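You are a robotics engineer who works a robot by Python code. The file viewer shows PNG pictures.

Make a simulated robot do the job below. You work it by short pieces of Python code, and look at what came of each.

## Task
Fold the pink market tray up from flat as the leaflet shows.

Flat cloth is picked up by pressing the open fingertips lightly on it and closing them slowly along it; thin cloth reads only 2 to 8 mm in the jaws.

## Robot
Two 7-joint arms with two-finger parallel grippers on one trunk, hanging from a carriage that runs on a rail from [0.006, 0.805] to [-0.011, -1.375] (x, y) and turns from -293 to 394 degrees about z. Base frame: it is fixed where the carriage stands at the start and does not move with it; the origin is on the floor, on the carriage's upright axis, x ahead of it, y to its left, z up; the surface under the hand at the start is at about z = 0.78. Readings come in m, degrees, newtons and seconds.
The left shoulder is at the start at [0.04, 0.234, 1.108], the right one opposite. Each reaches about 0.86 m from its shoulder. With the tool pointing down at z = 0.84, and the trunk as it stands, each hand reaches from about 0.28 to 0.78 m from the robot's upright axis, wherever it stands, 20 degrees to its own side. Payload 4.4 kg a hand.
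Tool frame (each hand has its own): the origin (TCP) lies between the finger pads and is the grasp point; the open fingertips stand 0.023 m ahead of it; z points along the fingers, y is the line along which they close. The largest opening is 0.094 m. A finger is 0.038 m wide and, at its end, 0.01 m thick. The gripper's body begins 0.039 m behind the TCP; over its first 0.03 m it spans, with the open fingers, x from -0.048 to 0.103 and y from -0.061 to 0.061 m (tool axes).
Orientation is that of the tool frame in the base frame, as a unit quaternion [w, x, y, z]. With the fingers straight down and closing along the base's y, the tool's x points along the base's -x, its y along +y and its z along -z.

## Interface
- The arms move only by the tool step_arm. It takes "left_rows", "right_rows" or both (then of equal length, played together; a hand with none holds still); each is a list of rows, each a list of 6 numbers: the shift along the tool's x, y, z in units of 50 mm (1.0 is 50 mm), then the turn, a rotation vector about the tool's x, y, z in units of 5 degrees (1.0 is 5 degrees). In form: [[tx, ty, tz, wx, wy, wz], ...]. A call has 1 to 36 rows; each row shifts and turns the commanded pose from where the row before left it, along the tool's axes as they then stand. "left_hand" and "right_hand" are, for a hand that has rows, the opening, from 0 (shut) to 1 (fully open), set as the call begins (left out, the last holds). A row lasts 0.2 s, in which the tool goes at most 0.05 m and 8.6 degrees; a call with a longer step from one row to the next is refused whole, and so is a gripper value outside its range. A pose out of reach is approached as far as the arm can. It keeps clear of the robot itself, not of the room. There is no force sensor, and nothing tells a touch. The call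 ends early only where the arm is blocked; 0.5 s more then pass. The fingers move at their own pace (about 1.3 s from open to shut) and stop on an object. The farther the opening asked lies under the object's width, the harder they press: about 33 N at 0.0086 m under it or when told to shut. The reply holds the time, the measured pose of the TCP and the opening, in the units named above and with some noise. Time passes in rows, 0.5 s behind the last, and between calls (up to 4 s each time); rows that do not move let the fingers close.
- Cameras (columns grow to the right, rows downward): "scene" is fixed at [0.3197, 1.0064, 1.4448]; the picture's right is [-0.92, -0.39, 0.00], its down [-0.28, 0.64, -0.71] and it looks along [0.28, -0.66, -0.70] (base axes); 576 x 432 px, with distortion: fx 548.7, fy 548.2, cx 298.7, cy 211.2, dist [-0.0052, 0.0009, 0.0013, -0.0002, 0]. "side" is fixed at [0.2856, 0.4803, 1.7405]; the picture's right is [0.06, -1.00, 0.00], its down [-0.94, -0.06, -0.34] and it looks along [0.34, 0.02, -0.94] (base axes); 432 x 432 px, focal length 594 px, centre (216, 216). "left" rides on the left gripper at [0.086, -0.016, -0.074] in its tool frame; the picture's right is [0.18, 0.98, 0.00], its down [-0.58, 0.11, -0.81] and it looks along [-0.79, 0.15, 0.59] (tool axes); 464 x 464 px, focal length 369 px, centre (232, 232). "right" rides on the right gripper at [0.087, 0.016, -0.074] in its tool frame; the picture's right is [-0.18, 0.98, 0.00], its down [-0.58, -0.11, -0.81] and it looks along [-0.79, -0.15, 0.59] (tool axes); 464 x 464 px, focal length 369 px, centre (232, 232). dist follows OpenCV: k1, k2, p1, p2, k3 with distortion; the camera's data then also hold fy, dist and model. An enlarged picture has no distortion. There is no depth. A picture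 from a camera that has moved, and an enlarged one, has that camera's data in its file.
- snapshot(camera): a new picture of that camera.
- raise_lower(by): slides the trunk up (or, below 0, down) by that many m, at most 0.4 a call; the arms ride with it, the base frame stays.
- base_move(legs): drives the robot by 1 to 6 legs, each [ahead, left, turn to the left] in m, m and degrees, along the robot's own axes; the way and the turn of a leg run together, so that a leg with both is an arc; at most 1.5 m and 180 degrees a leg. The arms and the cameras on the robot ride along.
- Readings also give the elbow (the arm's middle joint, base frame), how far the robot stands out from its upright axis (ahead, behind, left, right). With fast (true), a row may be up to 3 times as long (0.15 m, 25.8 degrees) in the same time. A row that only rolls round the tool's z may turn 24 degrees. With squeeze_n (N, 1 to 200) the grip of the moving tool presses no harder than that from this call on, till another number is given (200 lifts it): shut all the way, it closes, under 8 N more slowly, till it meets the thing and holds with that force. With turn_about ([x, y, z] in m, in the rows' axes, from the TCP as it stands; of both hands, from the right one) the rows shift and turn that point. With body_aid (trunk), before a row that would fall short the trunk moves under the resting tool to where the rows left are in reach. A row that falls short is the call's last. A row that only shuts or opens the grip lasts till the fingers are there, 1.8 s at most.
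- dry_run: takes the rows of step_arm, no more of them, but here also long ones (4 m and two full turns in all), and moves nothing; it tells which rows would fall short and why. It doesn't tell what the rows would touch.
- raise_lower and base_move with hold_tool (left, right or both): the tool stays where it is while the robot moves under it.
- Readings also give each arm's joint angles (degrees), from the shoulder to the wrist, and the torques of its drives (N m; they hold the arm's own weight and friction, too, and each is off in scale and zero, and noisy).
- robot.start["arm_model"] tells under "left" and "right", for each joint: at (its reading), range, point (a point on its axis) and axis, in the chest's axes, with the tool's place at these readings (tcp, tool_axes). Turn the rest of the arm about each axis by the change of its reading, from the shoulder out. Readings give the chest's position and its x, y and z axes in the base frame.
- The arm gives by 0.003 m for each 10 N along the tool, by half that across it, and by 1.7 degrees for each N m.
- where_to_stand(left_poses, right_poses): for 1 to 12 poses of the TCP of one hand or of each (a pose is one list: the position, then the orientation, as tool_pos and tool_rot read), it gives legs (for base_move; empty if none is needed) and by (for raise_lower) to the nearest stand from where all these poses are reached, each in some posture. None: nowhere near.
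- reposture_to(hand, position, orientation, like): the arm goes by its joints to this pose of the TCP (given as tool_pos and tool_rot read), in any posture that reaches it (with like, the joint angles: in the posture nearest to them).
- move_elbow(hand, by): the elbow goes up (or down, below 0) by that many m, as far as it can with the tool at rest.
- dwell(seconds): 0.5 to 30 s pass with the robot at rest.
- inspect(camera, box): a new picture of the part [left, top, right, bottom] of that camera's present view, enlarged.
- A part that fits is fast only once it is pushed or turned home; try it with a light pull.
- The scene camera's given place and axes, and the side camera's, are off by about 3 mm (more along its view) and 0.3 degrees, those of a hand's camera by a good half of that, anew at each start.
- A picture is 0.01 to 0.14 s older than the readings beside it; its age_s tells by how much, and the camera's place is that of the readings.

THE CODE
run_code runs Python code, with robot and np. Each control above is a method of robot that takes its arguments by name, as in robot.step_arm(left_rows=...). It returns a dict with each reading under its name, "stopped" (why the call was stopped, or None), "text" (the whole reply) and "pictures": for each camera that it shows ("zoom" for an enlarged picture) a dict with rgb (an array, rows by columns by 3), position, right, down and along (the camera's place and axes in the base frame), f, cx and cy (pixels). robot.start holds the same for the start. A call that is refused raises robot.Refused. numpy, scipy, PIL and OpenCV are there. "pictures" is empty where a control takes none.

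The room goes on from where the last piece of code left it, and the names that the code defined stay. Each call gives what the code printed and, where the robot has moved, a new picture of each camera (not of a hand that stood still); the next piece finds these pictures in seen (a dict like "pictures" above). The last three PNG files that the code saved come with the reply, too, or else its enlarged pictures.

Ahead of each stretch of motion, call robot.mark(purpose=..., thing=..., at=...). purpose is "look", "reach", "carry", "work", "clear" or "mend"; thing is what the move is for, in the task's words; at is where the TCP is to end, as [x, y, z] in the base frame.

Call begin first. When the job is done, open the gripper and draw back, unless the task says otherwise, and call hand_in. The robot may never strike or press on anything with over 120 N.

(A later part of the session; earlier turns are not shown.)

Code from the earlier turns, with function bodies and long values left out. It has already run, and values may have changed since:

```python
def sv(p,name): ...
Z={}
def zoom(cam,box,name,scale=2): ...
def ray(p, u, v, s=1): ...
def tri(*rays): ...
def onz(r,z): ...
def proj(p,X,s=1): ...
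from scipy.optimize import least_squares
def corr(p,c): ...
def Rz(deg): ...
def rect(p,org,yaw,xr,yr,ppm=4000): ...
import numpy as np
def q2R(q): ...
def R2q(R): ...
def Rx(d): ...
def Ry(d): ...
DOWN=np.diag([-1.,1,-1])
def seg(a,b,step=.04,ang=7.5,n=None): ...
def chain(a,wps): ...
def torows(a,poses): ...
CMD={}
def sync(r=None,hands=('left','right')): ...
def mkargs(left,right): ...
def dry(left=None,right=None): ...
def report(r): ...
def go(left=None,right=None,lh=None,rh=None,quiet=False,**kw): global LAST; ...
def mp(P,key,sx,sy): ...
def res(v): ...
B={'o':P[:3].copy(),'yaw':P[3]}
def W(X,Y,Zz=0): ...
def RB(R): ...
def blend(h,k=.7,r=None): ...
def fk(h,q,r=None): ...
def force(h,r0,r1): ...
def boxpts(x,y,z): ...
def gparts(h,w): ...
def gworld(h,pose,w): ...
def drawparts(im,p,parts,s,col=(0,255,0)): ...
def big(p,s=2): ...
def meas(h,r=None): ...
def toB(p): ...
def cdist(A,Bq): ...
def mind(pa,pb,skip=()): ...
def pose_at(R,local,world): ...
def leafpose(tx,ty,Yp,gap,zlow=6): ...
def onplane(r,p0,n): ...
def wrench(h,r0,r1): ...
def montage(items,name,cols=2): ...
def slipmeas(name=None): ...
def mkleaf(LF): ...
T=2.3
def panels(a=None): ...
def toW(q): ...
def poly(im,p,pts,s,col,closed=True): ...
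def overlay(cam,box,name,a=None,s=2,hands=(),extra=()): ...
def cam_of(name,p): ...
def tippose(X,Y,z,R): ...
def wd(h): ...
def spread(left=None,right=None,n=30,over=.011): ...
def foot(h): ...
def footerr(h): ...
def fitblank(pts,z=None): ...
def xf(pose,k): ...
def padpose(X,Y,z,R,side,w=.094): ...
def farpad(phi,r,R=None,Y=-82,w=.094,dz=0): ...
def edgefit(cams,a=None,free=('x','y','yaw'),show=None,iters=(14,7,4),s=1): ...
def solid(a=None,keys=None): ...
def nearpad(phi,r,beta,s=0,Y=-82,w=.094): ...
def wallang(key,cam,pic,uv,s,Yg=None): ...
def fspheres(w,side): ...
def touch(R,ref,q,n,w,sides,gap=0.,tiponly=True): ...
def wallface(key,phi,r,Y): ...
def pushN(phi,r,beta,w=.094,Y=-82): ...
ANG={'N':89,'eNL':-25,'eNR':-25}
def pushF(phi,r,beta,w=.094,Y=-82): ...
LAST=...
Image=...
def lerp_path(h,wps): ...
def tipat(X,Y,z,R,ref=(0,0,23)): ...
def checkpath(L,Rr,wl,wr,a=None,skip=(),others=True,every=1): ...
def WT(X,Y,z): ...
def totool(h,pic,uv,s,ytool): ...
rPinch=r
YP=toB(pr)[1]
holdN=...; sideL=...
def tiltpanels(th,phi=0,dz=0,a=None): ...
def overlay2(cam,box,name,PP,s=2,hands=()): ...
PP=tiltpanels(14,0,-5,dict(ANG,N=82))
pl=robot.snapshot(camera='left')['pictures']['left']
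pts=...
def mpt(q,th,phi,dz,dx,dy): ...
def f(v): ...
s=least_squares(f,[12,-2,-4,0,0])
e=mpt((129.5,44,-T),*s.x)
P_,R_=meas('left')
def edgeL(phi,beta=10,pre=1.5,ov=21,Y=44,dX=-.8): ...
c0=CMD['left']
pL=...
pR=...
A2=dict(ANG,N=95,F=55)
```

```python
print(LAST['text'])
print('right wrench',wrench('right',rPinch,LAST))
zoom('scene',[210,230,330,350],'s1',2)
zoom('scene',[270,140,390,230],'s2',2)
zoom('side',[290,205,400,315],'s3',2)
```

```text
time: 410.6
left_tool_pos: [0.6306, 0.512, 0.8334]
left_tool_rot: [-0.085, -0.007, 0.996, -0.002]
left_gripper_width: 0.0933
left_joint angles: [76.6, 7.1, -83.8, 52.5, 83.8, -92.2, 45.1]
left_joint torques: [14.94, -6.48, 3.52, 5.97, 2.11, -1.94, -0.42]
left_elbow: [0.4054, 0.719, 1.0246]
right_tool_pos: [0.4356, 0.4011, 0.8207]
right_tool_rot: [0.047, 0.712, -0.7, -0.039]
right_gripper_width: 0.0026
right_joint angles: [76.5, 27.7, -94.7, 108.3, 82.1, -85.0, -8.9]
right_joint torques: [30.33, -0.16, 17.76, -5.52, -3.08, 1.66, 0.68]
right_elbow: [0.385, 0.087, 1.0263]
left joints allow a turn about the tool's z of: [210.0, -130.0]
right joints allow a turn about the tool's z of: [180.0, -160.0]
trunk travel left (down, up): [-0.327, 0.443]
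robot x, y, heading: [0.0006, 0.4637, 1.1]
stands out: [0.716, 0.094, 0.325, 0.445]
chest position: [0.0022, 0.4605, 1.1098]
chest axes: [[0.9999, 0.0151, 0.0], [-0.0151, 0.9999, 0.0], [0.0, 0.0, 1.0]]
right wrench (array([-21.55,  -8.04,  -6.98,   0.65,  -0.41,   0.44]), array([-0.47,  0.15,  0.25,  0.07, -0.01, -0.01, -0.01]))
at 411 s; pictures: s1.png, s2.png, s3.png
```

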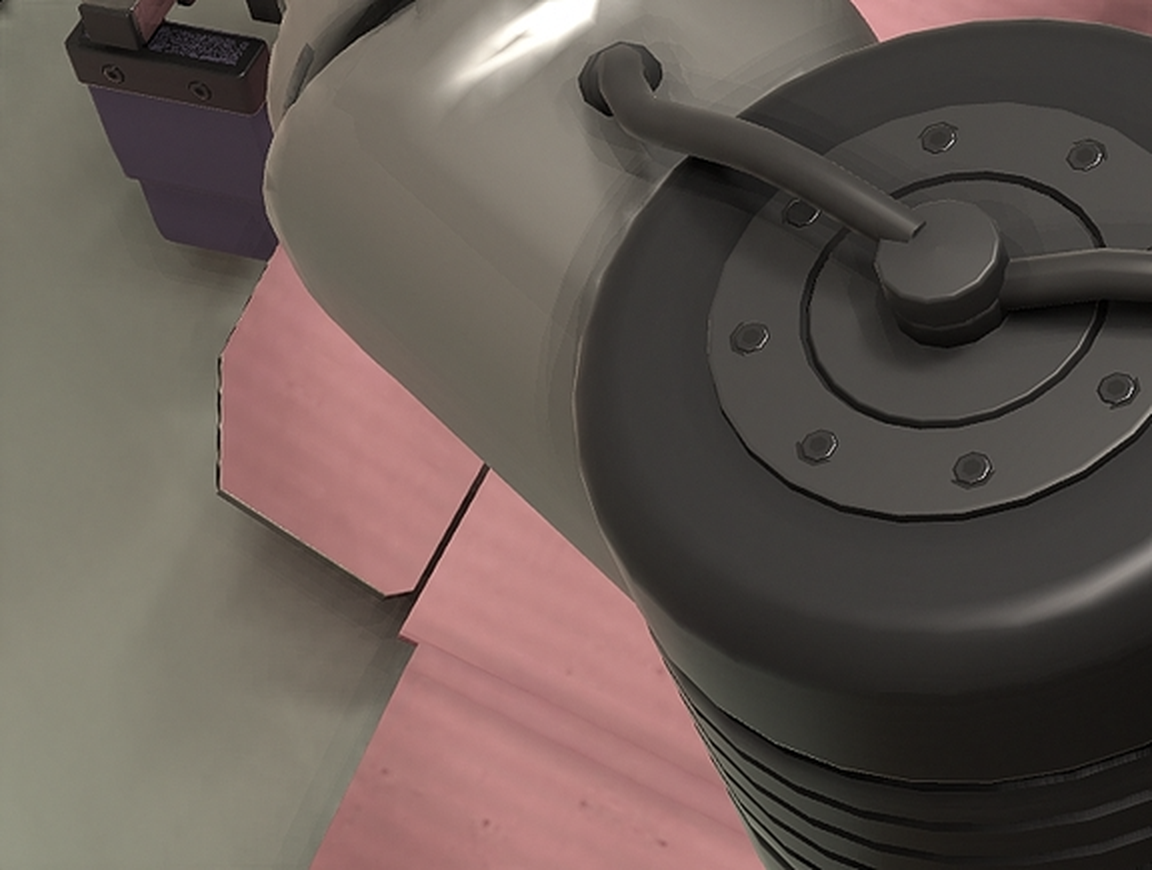

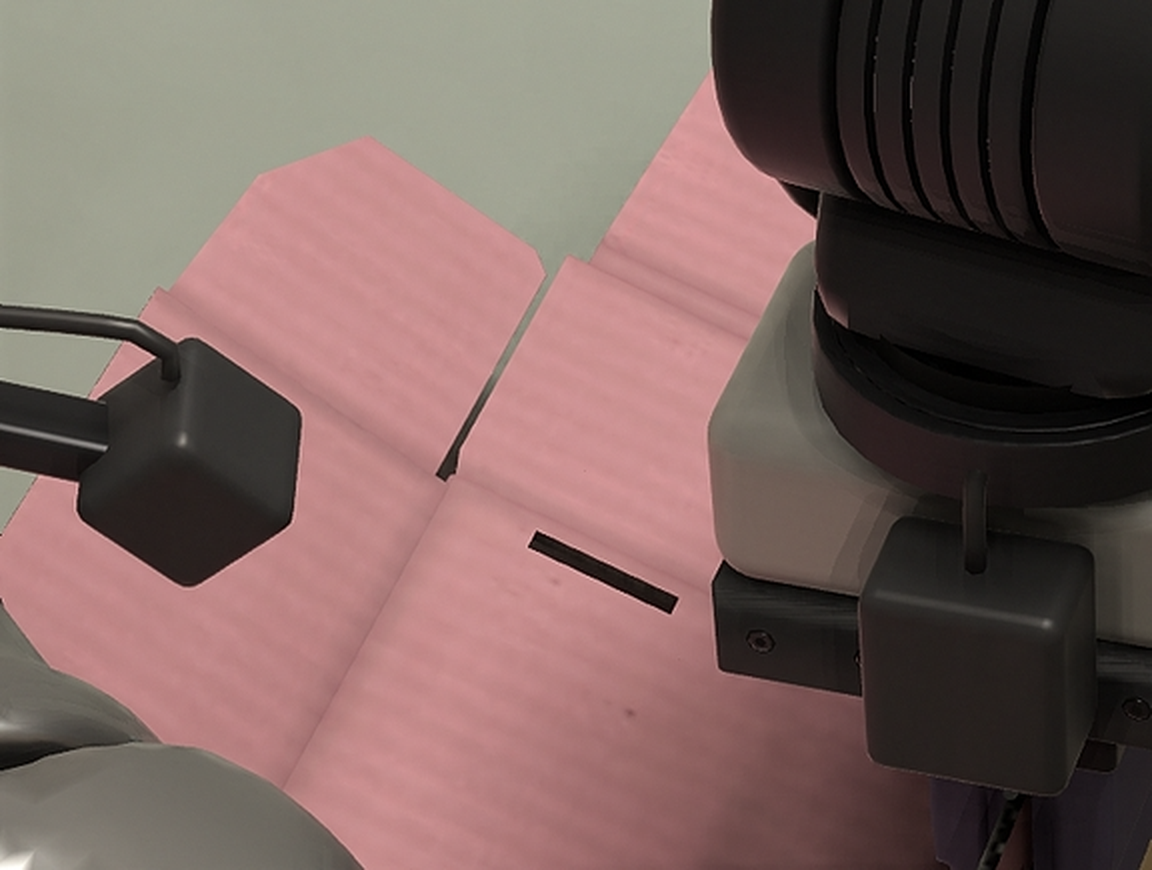

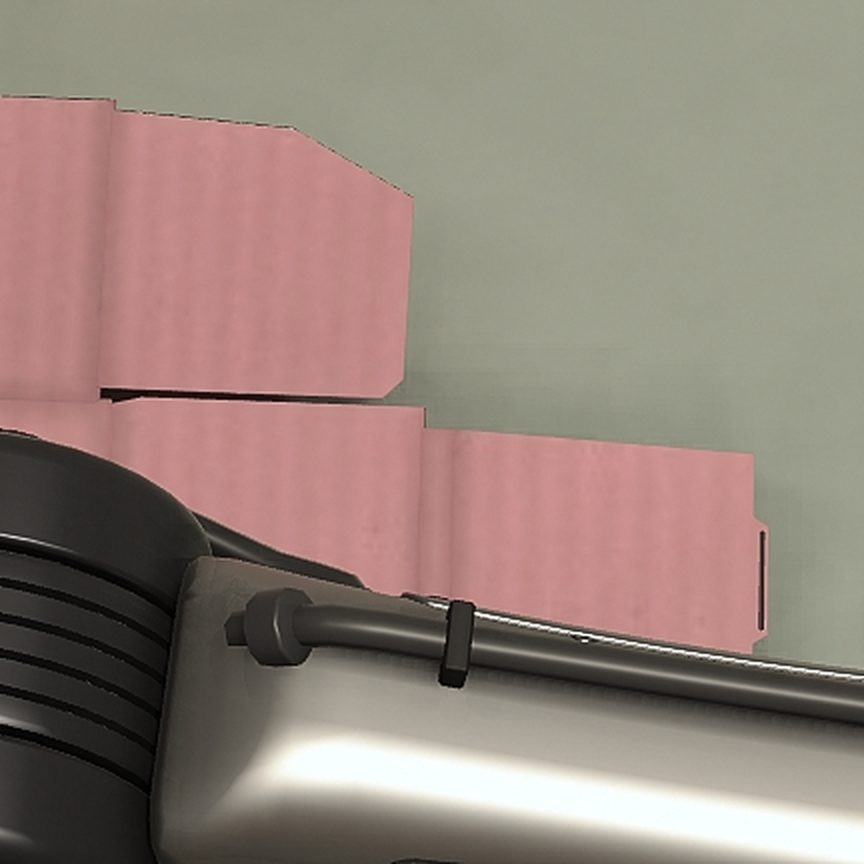

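```python
pl=robot.snapshot(camera='left')['pictures']['left']; Z['lf']=pl
pts=[('s1','scene',2,(220,488),(111.9,167,0)),('s1','scene',2,(385,596),(73.7,167,0)),('s1','scene',2,(221,360),(125.1,141.9,0)),
     ('s2','scene',2,(367,137),(111.9,-167,0)),('s2','scene',2,(258,176),(125.1,-141.9,0)),('s2','scene',2,(158,288),(129.5,-105.4,0)),('s2','scene',2,(537,252),(73.7,-167,0)),
     ('s2','scene',2,(603,572),(35.2,-101.7,0)),
     ('s3','side',2,(413,197),(111.9,-167,0)),('s3','side',2,(294,128),(125.1,-141.9,0)),('s3','side',2,(116,101),(129.5,-105.4,0)),('s3','side',2,(403,381),(73.7,-167,0)),('s3','side',2,(101,388),(70,-105.4,0)),
     ('lf','left',1,(449,187),(129.5,105.4,0)),('ov1','side',2,(246,447),(35.2,101.7,0)),('ov1','side',2,(241,563),(-35.2,101.7,0))]
def mpt(q,th,phi,dz,dx,dy,yaw=0,roll=0,eL=0,eR=0):
    q=np.array(q,float)
    if abs(q[1])>106 and q[0]>68:
        sy=np.sign(q[1]); p0=np.array([0,105.4*sy,-T/2]); q=(q-p0)@Rx(sy*(eL if sy>0 else eR)).T+p0
    if q[0]>68: p0=np.array([66.8,0,-T/2]); q=(q-p0)@Ry(-phi).T+p0
    p0=np.array([-66.8,YP,-T/2]); return (q-p0)@(Rz(yaw)@Rx(roll)@Ry(-th)).T+p0+[dx,dy,dz]
def f(v): return np.concatenate([(proj(cam_of(c,Z[n]),toW(mpt(q,*v)),s)-uv)/Z[n]['f']/s*np.linalg.norm(toW(np.array(q))-Z[n]['position'])*1000 for n,c,s,uv,q in pts])
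s=least_squares(f,[12,5,-4,0,0,0,0,0,0]); print('th,phi,dz,dx,dy,yaw,roll,eL,eR',np.round(s.x,2)); print(np.round(s.fun,1))
P_,R_=meas('left')
for Y in (-8,96):
    e=mpt((129.5,Y,-T),*s.x); print('edge',np.round(e,1),'in tool',np.round((toW(e)-P_)@R_*1000,1))
```

```text
th,phi,dz,dx,dy,yaw,roll,eL,eR [ 13.63  13.13  -3.21 -10.21  -2.13   1.41  -1.03   1.63  -0.14]
[-0.3  0.3  0.4  0.4 -0.1 -1.  -0.  -0.2 -0.3  0.2  0.1 -0.2 -0.   0.   0.1  0.1  0.2 -0.  -0.   0.1 -0.2 -0.1  0.   0.1 -0.1 -0.1 -0.1 -0.2 -0.
  0.3 -0.3 -0.2]
edge [107.8  -4.5  53.3] in tool [ 18.2 -53.1   0.5]
edge [105.3  99.5  51.4] in tool [18.2 50.9  2.1]
at 411 s; pictures: none, as the robot has not moved
```

```python
pL=[edgeL(p,pre=q) for p,q in ((56.5,1.2),(58,1),(59.5,.8),(61,.6),(62.5,.5),(64,.5),(66,.5),(68,.5))]
pR=[holdN(g,0) for g in (6,7,8,9,10,10,10,10)]
robot.mark(purpose='work',thing='far long wall of the pink tray: fold up',at=list(map(float,pL[-1][0])))
r=go(pL,pR)
print('right wrench',wrench('right',rPinch,LAST))
A2=dict(ANG,N=100,F=68)
overlay('side',[80,170,410,360],'ov1',a=A2,hands=('left',))
overlay('scene',[140,120,420,400],'ov2',a=A2,hands=('left',))
```

```text
left pos [0.6162 0.5082 0.8388] err mm [0.9 1.1 1.1] deg [-0.55 -0.01  0.73] w 0.0935 q [76.4, 8.9, -83.5, 58.1, 84.0, -93.0, 48.1]
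right pos [0.4446 0.4017 0.8243] err mm [-1.3  2.  -1. ] deg [0.11 0.63 0.77] w 0.0026 q [77.1, 27.3, -94.5, 104.8, 86.6, -85.0, -11.8]
right wrench (array([-9.7 , -3.05, -3.9 ,  0.58, -0.8 ,  0.21]), array([ 0.11,  0.12, -0.07,  0.11, -0.01,  0.01,  0.  ]))
at 413 s; pictures: scene, right, left, side, ov1.png, ov2.png
```

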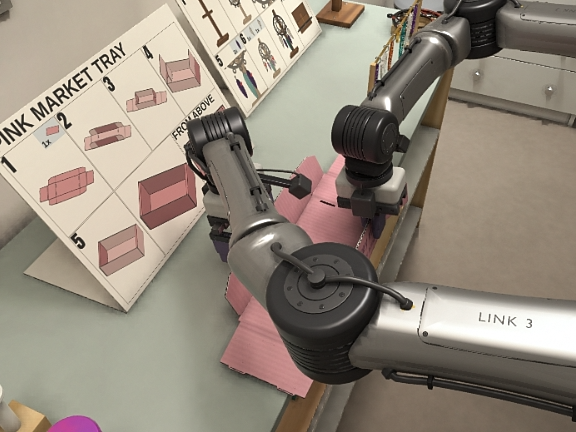

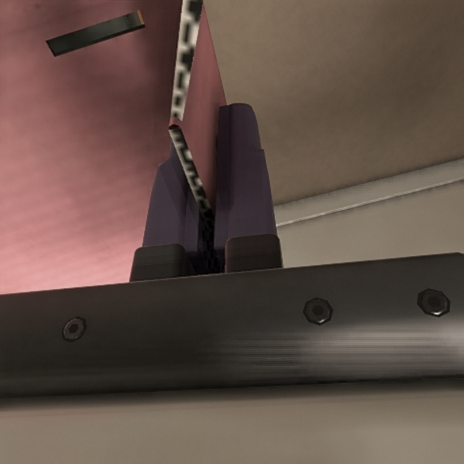

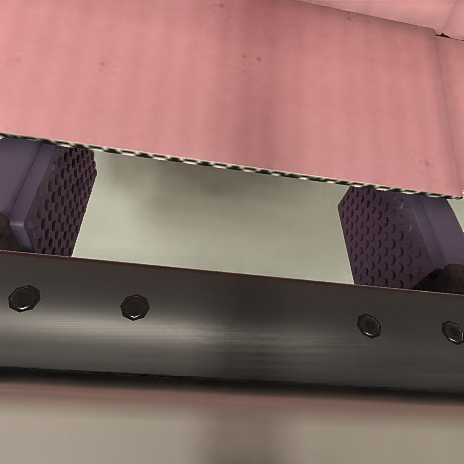

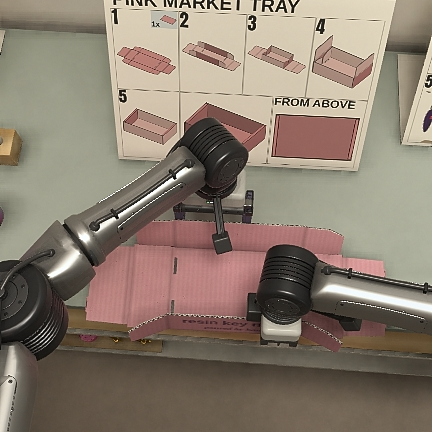

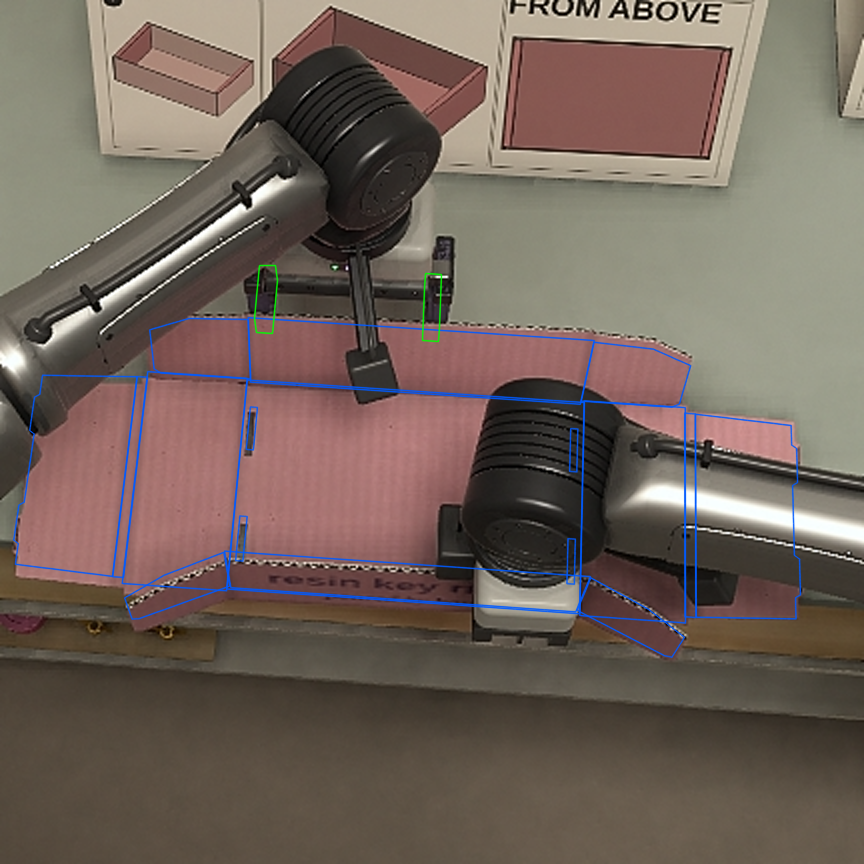

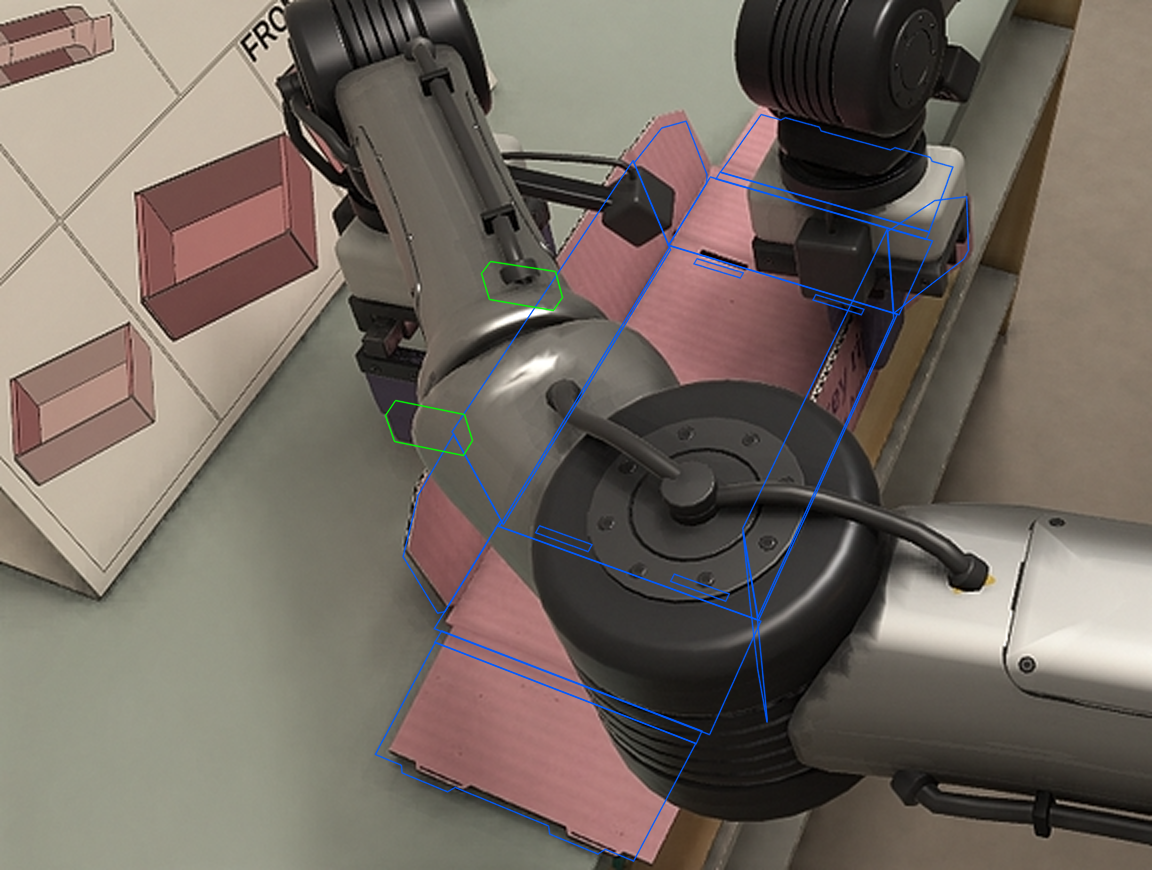

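```python
def cornerL(phi,r,beta=10,Y=44,gap=0.):
    q,n=wallface('F',phi,r,Y); q=q+Rz(B['yaw'])@np.array([-.0015,0,0])
    return touch(RB(Ry(beta)@DOWN),(19,0,23),q,n,.094,(1,-1),gap=gap)
pL=[edgeL(74,pre=2),edgeL(80,pre=3)]+[cornerL(p,r_,b) for p,r_,b in ((87,39,10),(94,39,10),(101,39,9),(108,39.5,8),(115,40,7),(122,40,6),(128,40.5,5),(133,41,5),(137,41,5),(139,41,5))]
pR=[holdN(g,0) for g in (10,10,10,10,9,8,6,5,4,3,2,2)]
print([np.round(toB(p[0]+p[1]@np.array([19,0,23])/1000),1) for p in pL])
checkpath(pL,pR,.094,.0023,a=dict(ANG,F=139),skip=('F','eFL','eFR'),every=3)
checkpath(pL[-1:],pR[-1:],.094,.0023,a=dict(ANG,F=139))
robot.mark(purpose='work',thing='far long wall of the pink tray: fold up and overbend',at=list(map(float,pL[-1][0])))
r=go(pL,pR)
print('right wrench',wrench('right',rPinch,LAST))
A2=dict(ANG,N=92,F=139)
overlay('side',[80,170,410,360],'ov1',a=A2,hands=('left',))
overlay('scene',[140,120,420,400],'ov2',a=A2,hands=('left',))
```

```text
[array([80.2, 44. , 36.2]), array([73.9, 44. , 36.8]), array([68. , 44. , 37.8]), array([62.9, 44. , 37.8]), array([57.9, 44. , 37.1]), array([53. , 44. , 36.4]), array([48.3, 44. , 35. ]), array([44. , 44. , 32.7]), array([40.3, 44. , 30.7]), array([37.3, 44. , 28.8]), array([35.3, 44. , 26.8]), array([34.3, 44. , 25.7])]
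0 LR (np.float64(48.0), 'cam', 'box') L-blank (np.float64(38.6), 'tipm', 'base') R-blank (np.float64(0.0), 'tipp', 'N') L-obs (np.float64(99.2), 'leaf') R-obs (np.float64(185.5), 'rack')
3 LR (np.float64(39.3), 'cam', 'box') L-blank (np.float64(36.5), 'tipp', 'base') R-blank (np.float64(0.0), 'tipp', 'N') L-obs (np.float64(115.0), 'leaf') R-obs (np.float64(185.5), 'rack')
6 LR (np.float64(31.1), 'cam', 'box') L-blank (np.float64(32.5), 'tipp', 'base') R-blank (np.float64(0.0), 'tipp', 'N') L-obs (np.float64(131.2), 'leaf') R-obs (np.float64(188.7), 'rack')
9 LR (np.float64(27.6), 'cam', 'box') L-blank (np.float64(26.1), 'tipm', 'base') R-blank (np.float64(0.0), 'tipp', 'N') L-obs (np.float64(141.0), 'leaf') R-obs (np.float64(191.2), 'rack')
0 LR (np.float64(27.4), 'cam', 'box') L-blank (np.float64(0.0), 'tipp', 'F') R-blank (np.float64(0.0), 'tipp', 'N') L-obs (np.float64(142.0), 'leaf') R-obs (np.float64(192.1), 'rack')
left pos [0.5694 0.5119 0.8352] err mm [8.3 4.3 5.3] deg [-0.83 -0.98  2.55] w 0.0934 q [74.1, 17.0, -83.5, 78.8, 78.7, -89.9, 62.4]
right pos [0.4289 0.4022 0.8185] err mm [-10.8   2.5  -7.5] deg [-1.01  2.95  2.41] w 0.0028 q [77.3, 27.7, -96.3, 110.2, 80.0, -84.1, -7.5]
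right wrench (array([-28.89,  -6.28, -10.34,   0.11,  -0.46,   0.93]), array([-0.02,  0.02,  0.  ,  0.05, -0.01,  0.  , -0.01]))
at 415 s; pictures: scene, right, left, side, ov1.png, ov2.png
```

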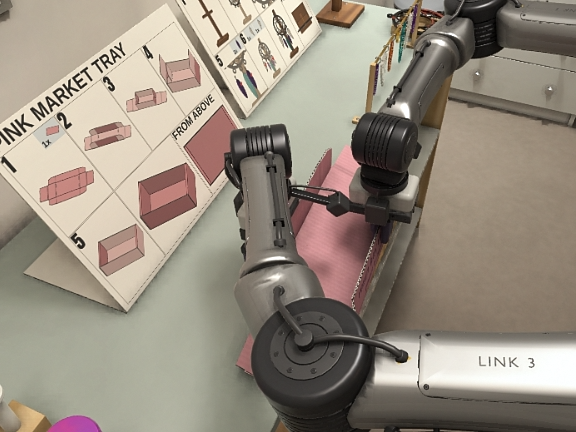

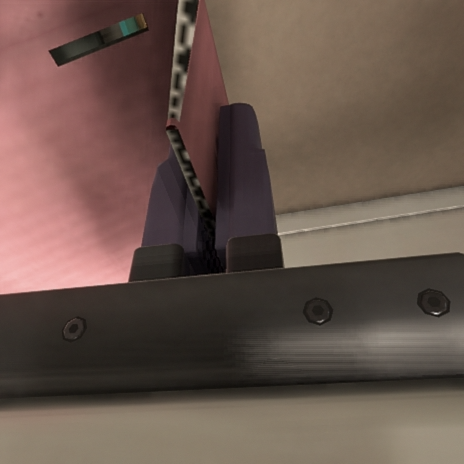

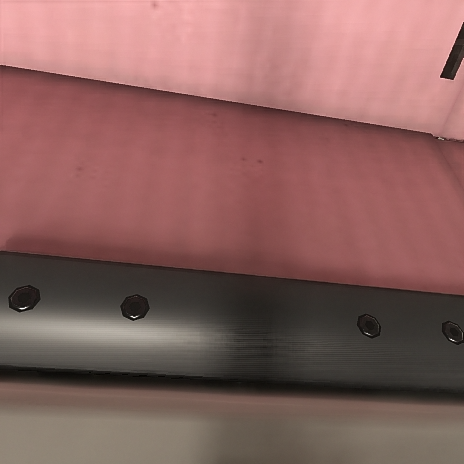

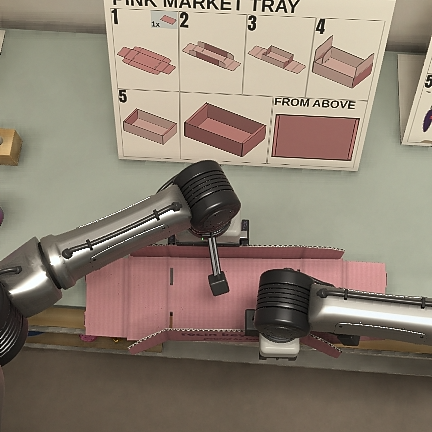

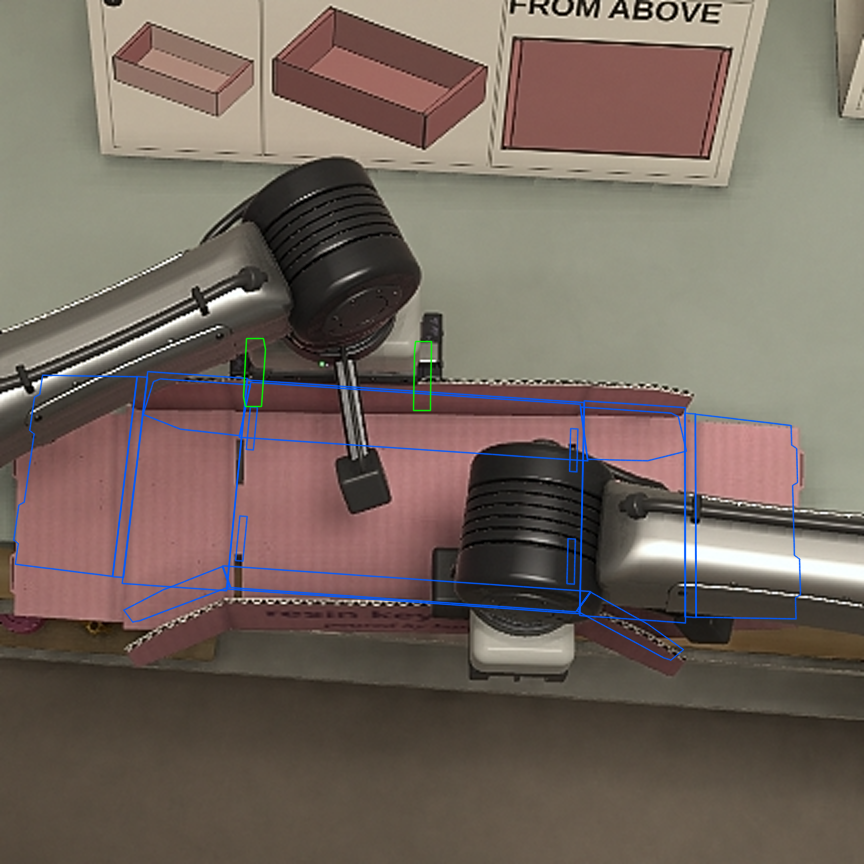

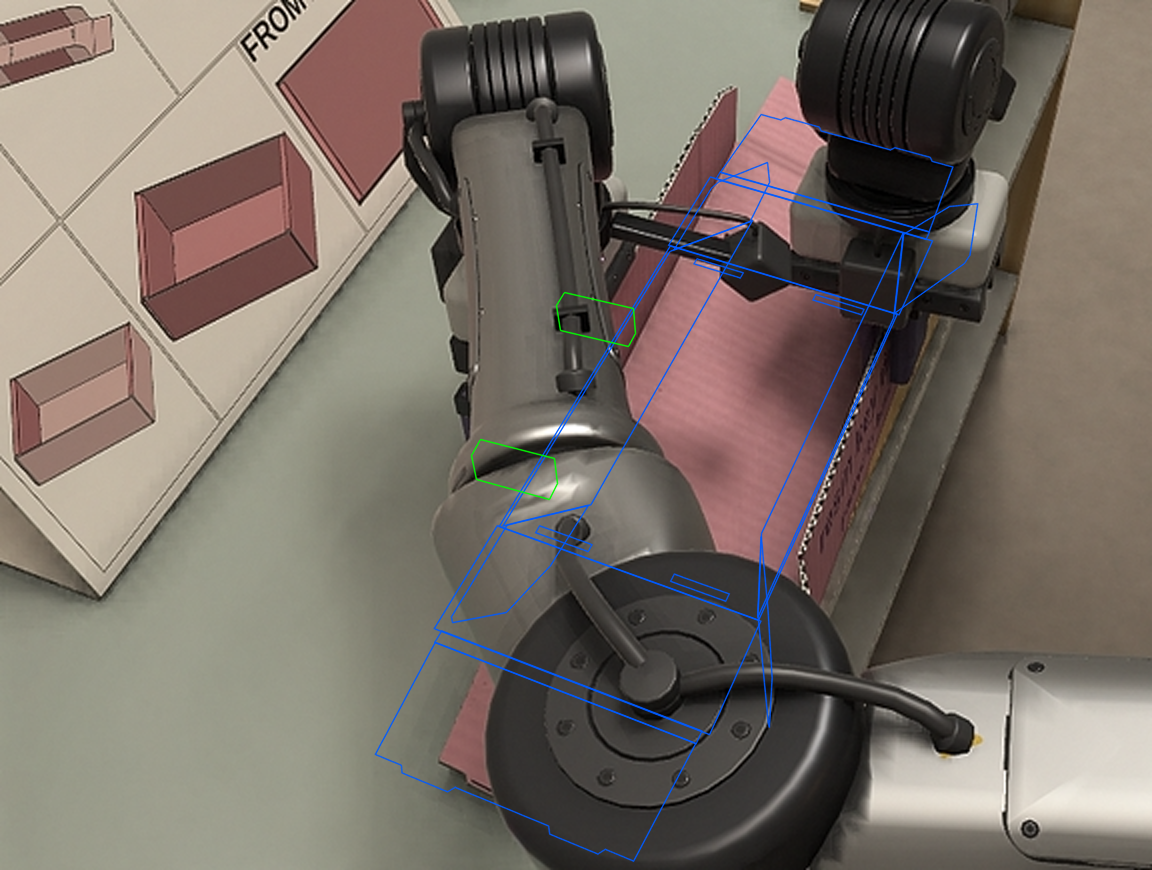

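```python
zoom('scene',[290,130,410,220],'s2',2)
zoom('side',[290,215,400,325],'s3',2)
zoom('side',[80,230,200,350],'s4',2)
```

```text
at 415 s; pictures: s2.png, s3.png, s4.png
```

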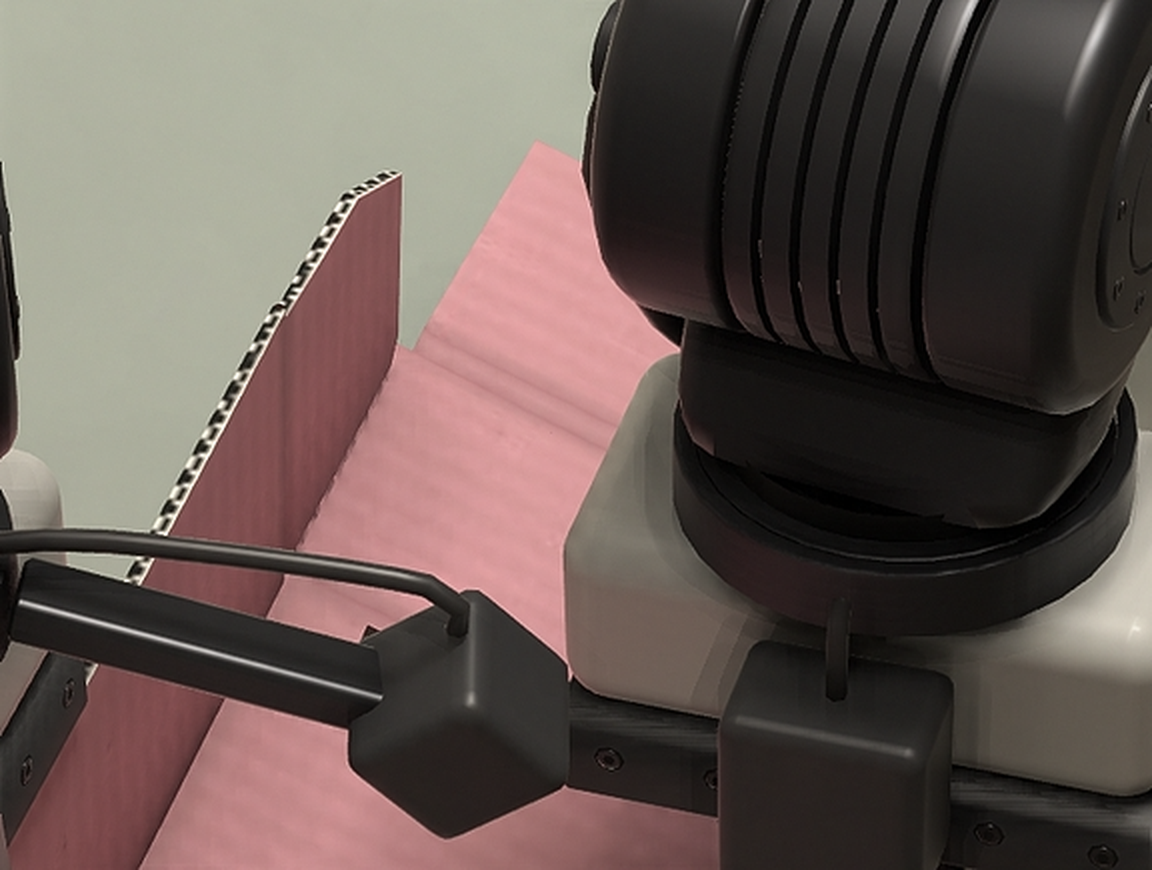

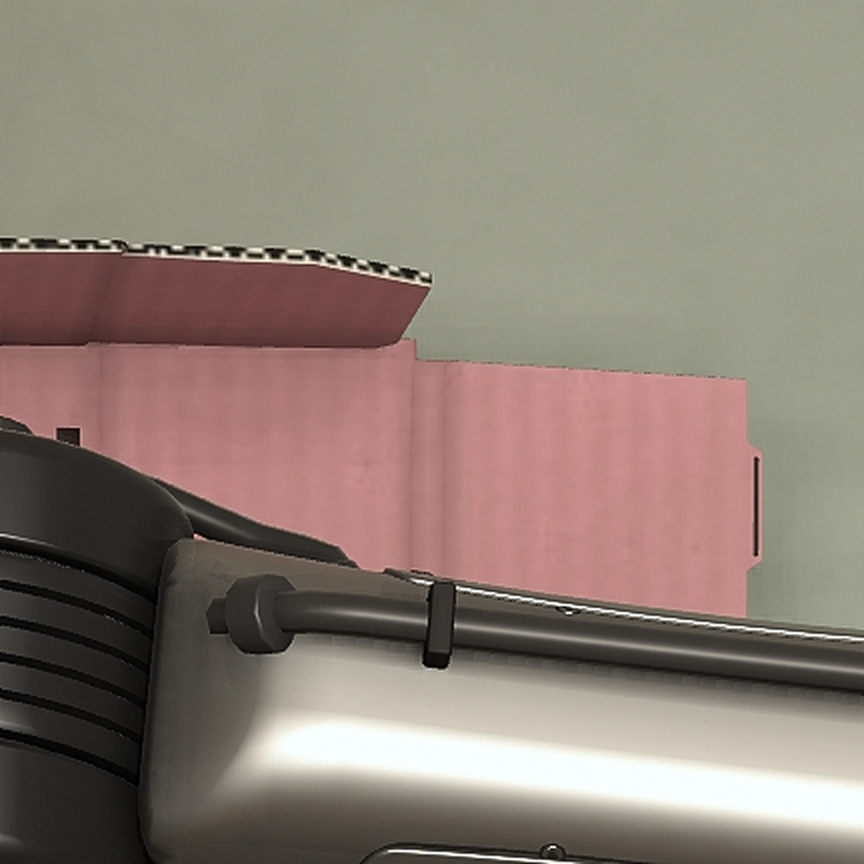

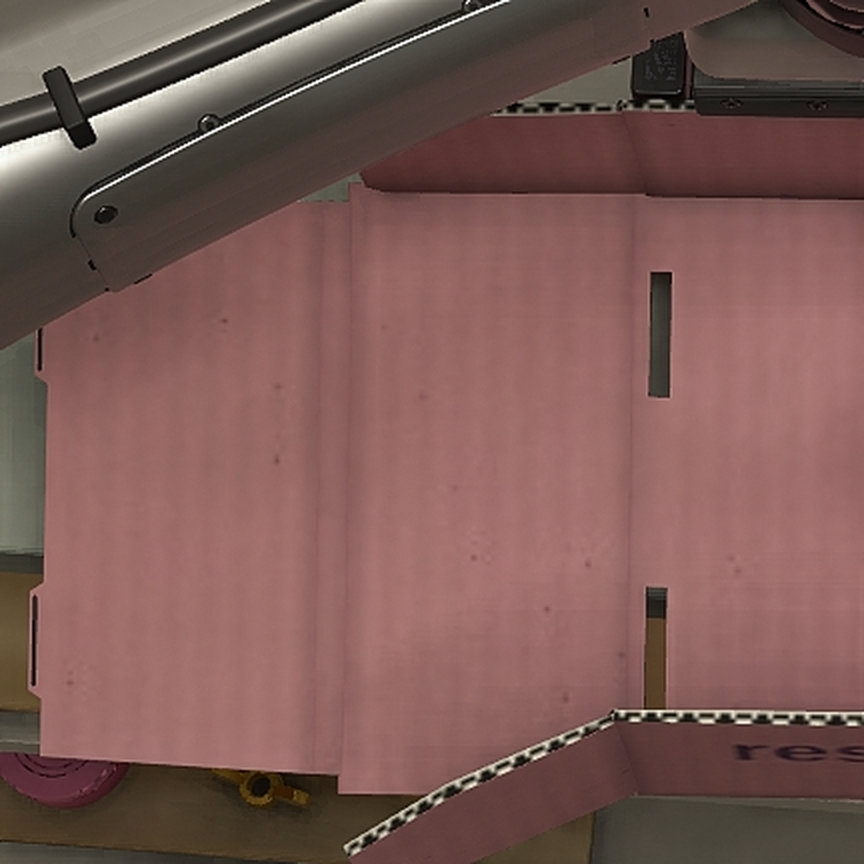

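```python
pl=robot.snapshot(camera='left')['pictures']['left']; Z['lf']=pl
pts=[('s2','scene',2,(401,177),(111.9,-167,0)),('s2','scene',2,(358,199),(125.1,-141.9,0)),('s2','scene',2,(286,312),(129.5,-105.4,0)),('s2','scene',2,(283,574),(66.8,-105.4,0)),
     ('s3','side',2,(431,286),(111.9,-167,0)),('s3','side',2,(320,264),(125.1,-141.9,0)),('s3','side',2,(124,252),(129.5,-105.4,0)),('s3','side',2,(68,428),(49.1,-101.7,0)),
     ('s4','side',2,(661,272),(49.1,101.7,0)),('s4','side',2,(659,398),(21.3,101.7,0)),('s4','side',2,(657,588),(-21.3,101.7,0)),('s4','side',2,(622,112),(129.5,105.4,0)),
     ('lf','left',1,(436,136),(66.8,105.4,0)),('lf','left',1,(447,79),(49.1,101.7,0))]
s=least_squares(f,[14,75,-4,-10,0,0,0,0,0]); print('th,phi,dz,dx,dy,yaw,roll,eL,eR',np.round(s.x,2)); print(np.round(s.fun,1))
P_,R_=meas('left')
for Y in (-8,96):
  for X in (129.5,66.8):
    e=mpt((X+.01 if X>100 else 68.1,Y,-T),*s.x); print('pt',X,np.round(e,1),'in tool',np.round((toW(e)-P_)@R_*1000,1))
```

```text
th,phi,dz,dx,dy,yaw,roll,eL,eR [ 17.96  71.3   -7.58 -13.46  -2.35   2.83  -0.88  75.4    0.17]
[ 0.1 -0.3  0.1  0.4  0.7 -0.4 -0.6  0.4  0.4 -0.1 -1.2 -0.2  0.7  0.2  0.3 -0.3  0.4 -0.8  0.4 -1.1  0.1 -0.7 -0.1 -0.8 -0.5 -0.5  1.5 -1.3]
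pt 129.5 [45.8 -2.5 94.3] in tool [ 22.9 -50.7 -39.7]
pt 66.8 [45.  -3.5 32.9] in tool [ 19.3 -50.7  21.6]
pt 129.5 [ 40.6 101.4  92.7] in tool [ 23.4  53.3 -39.6]
pt 66.8 [ 39.9 100.4  31.3] in tool [19.8 53.3 21.7]
at 415 s; pictures: none, as the robot has not moved
```

```python
def cornB(X,z,beta,Y=44):
    R=RB(Ry(beta)@DOWN); return (W(X,Y,z)-R@np.array([19,0,23])/1000,R)
pL=[cornB(*a) for a in ((44,27,5),(55,28,6),(67,28,7),(80,28,8),(92,27,9),(102,26,10),(109,25,10))]
pR=[holdN(g,d) for g,d in ((2,1),(2,2),(3,3),(4,4),(5,4),(5,4),(5,4))]
robot.mark(purpose='mend',thing='far long wall of the pink tray: ease off and let the floor lie down',at=list(map(float,pL[-1][0])))
r=go(pL,pR)
print('right wrench',wrench('right',rPinch,LAST))
A2=dict(ANG,N=95,F=45)
overlay('side',[80,170,410,360],'ov1',a=A2,hands=('left',))
overlay('scene',[140,120,420,400],'ov2',a=A2,hands=('left',))
```

```text
left pos [0.6374 0.5067 0.8264] err mm [-0.1 -0.3 -0.9] deg [ 0.08 -0.02  0.1 ] w 0.0934 q [76.1, 4.5, -83.7, 47.7, 82.9, -92.1, 41.8]
right pos [0.4416 0.4017 0.8301] err mm [-0.4  2.   0.3] deg [-0.02  0.19  0.05] w 0.0023 q [77.8, 27.8, -94.8, 108.5, 81.6, -84.2, -7.3]
right wrench (array([-0.33, -1.13, -1.07,  0.34, -0.12,  0.02]), array([-0.71,  0.12,  0.39,  0.03, -0.01, -0.02, -0.  ]))
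at 417 s; pictures: scene, right, left, side, ov1.png, ov2.png
```

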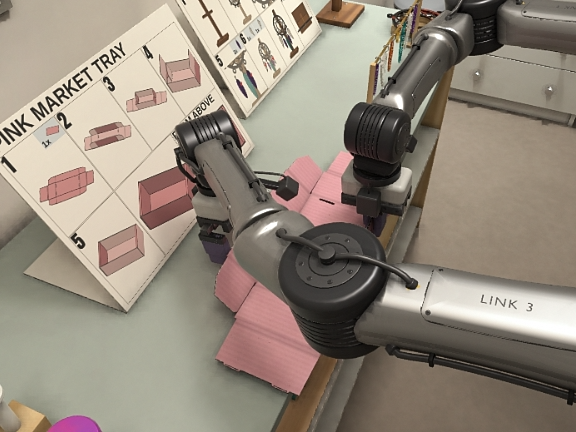

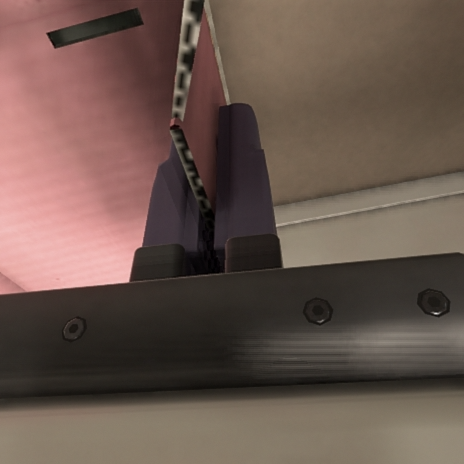

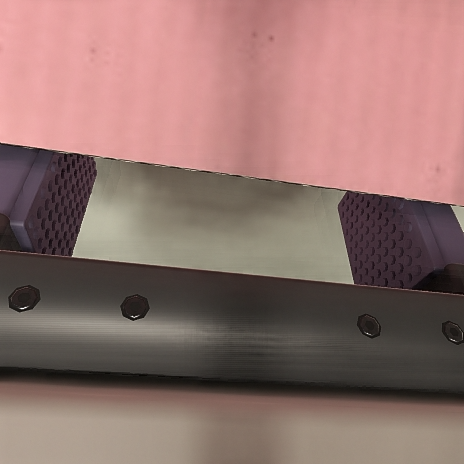

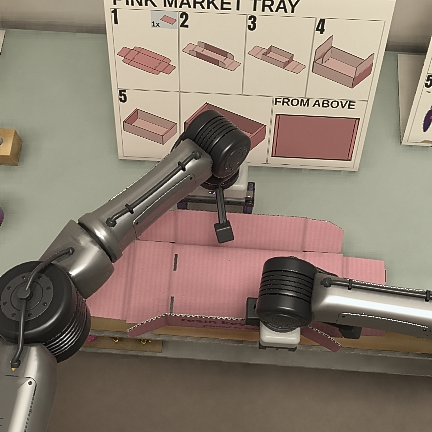

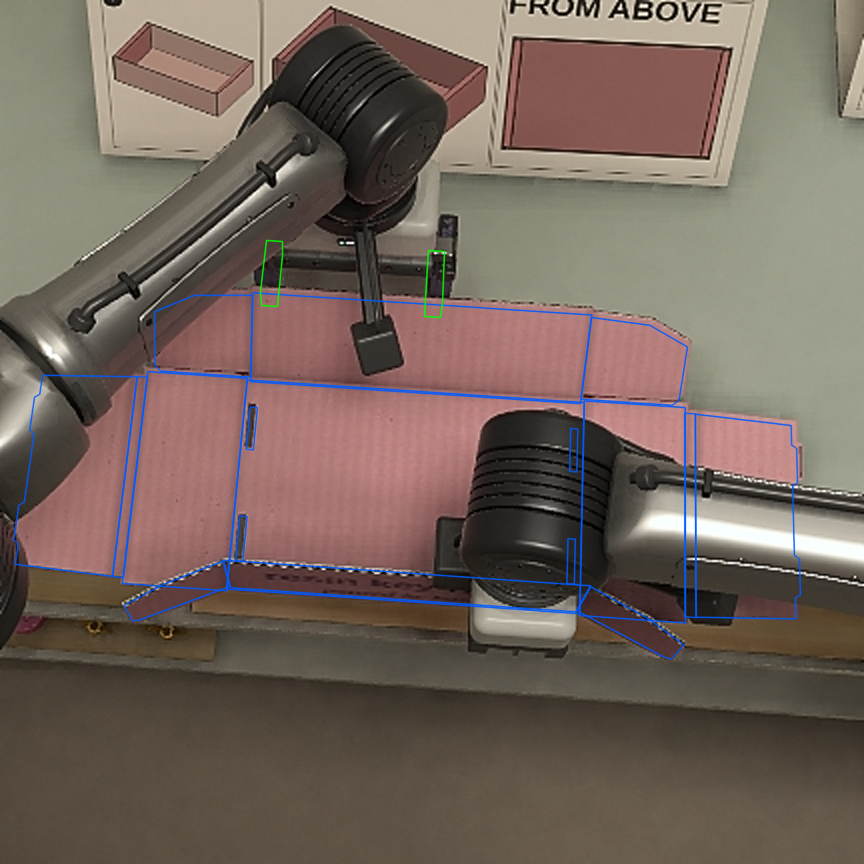

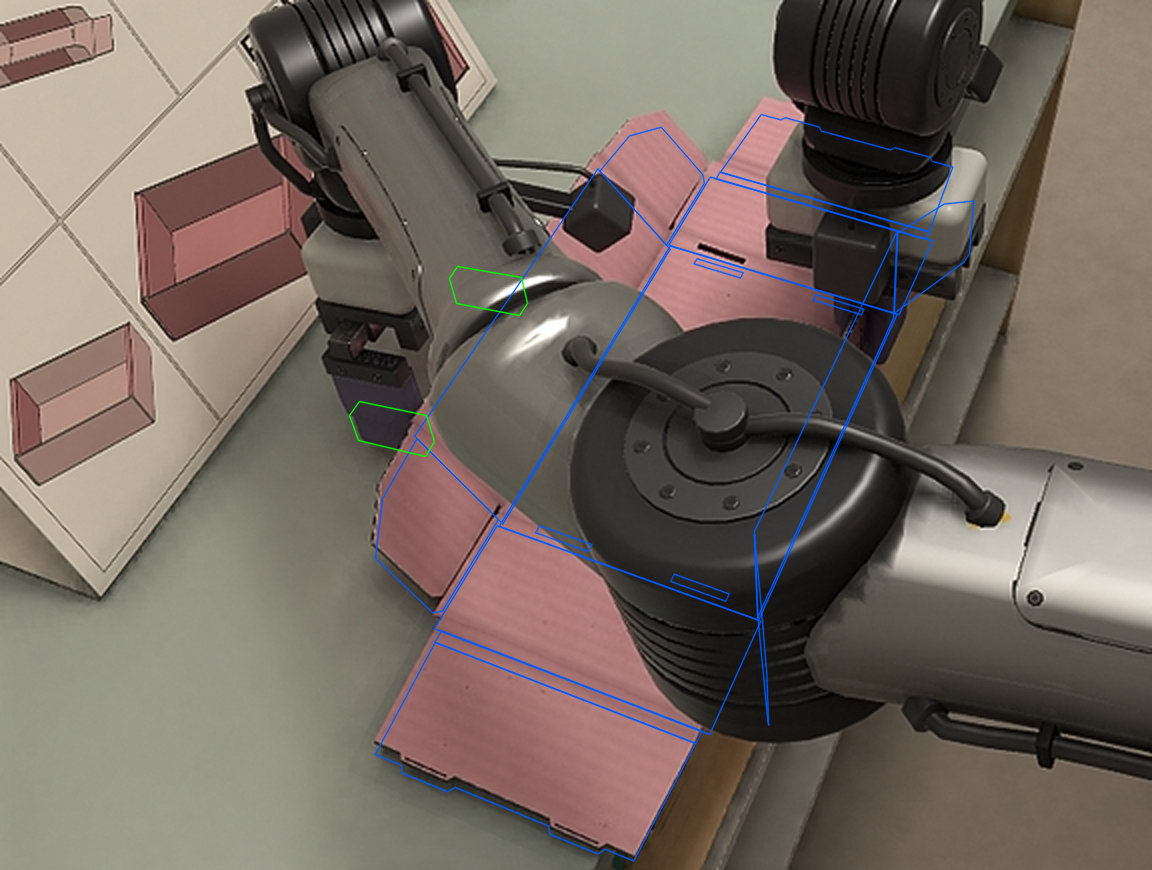

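```python
pl=robot.snapshot(camera='left')['pictures']['left']; Z['lf']=pl
def totoolx(h,pic,uv,s,xtool):
    p=cam_of(h,Z[pic]); u=(uv[0]+.5)/s-.5; v=(uv[1]+.5)/s-.5
    d=np.array(p['along'])+(u-p['cx'])/p['f']*np.array(p['right'])+(v-p['cy'])/p['f']*np.array(p['down'])
    P_,R_=meas(h); o=(np.array(p['position'])-P_)@R_; d=d@R_
    return np.round((o+d*(xtool/1000-o[0])/d[0])*1000,1)
print('before',totoolx('left','lf',(449,187),1,19),'now',totoolx('left','lf',(449,203),1,19),totoolx('left','lf',(20,146),1,19))
OV=27.
c0=CMD['left']; cp=toB(c0[0]+c0[1]@np.array([19,0,23-OV])/1000); print(cp)
def edgeXZ(X,z,beta,Y=44):
    R=RB(Ry(beta)@DOWN); return (W(X,Y,z)-R@np.array([19,0,23-OV])/1000,R)
pL=[edgeXZ(110,51,10),edgeXZ(105.5,50,9),edgeXZ(100.5,49,7)]+[edgeL(p,b,pre=q,ov=OV) for p,b,q in ((62,4,2.5),(69,0,2.5),(76,-4,3),(83,-8,3),(90,-12,3),(97,-16,3),(104,-20,3),(110,-21,3))]
pR=[holdN(g,d) for g,d in ((6,4),(7,4.5),(7,5),(6,5),(5,5),(4,5),(3,5),(2,5),(1,5),(0,5),(0,5))]
checkpath(pL[-4:],pR[-4:],.094,.0023,a=dict(ANG,F=110),skip=('F','eFL','eFR','base'))
r=dry(pL,pR)
robot.mark(purpose='work',thing='far long wall of the pink tray: fold up',at=list(map(float,pL[-1][0])))
r=go(pL,pR)
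print('right wrench',wrench('right',rPinch,LAST))
A2=dict(ANG,N=90,F=108)
overlay('side',[80,170,410,360],'ov1',a=A2,hands=('left',))
overlay('scene',[140,120,420,400],'ov2',a=A2,hands=('left',))
```

```text
before [19.  62.   2.4] now [19.  59.4 -4.4] [ 19.  -56.2  -4.5]
[113.6885  44.      51.5898]
0 LR (np.float64(28.2), 'cam', 'box') L-blank (np.float64(33.2), 'tipp', 'oL') R-blank (np.float64(0.0), 'tipp', 'N') L-obs (np.float64(114.3), 'leaf') R-obs (np.float64(192.1), 'rack')
1 LR (np.float64(27.4), 'cam', 'box') L-blank (np.float64(33.0), 'tipp', 'oL') R-blank (np.float64(0.0), 'tipp', 'N') L-obs (np.float64(121.0), 'leaf') R-obs (np.float64(193.1), 'rack')
2 LR (np.float64(26.0), 'wrist', 'wrist') L-blank (np.float64(31.6), 'cam', 'N') R-blank (np.float64(0.0), 'tipp', 'N') L-obs (np.float64(127.5), 'leaf') R-obs (np.float64(194.0), 'rack')
3 LR (np.float64(22.7), 'wrist', 'wrist') L-blank (np.float64(26.3), 'cam', 'N') R-blank (np.float64(0.0), 'tipp', 'N') L-obs (np.float64(132.7), 'leaf') R-obs (np.float64(194.0), 'rack')
every row is in reach
left pos [0.5713 0.5071 0.8411] err mm [-0.4 -0.4 -0.2] deg [-0.23 -0.09  0.41] w 0.0942 q [75.4, 21.4, -89.5, 94.5, 55.8, -80.0, 74.9]
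right pos [0.4365 0.4015 0.8312] err mm [-1.7  1.8  0.2] deg [0.   0.49 0.94] w 0.0023 q [78.1, 28.4, -95.7, 112.2, 76.4, -83.7, -4.5]
right wrench (array([-1.69,  1.06, -2.07,  0.18,  0.17,  0.42]), array([-0.25,  0.05,  0.13, -0.01, -0.  , -0.  , -0.01]))
at 420 s; pictures: scene, right, left, side, ov1.png, ov2.png
```

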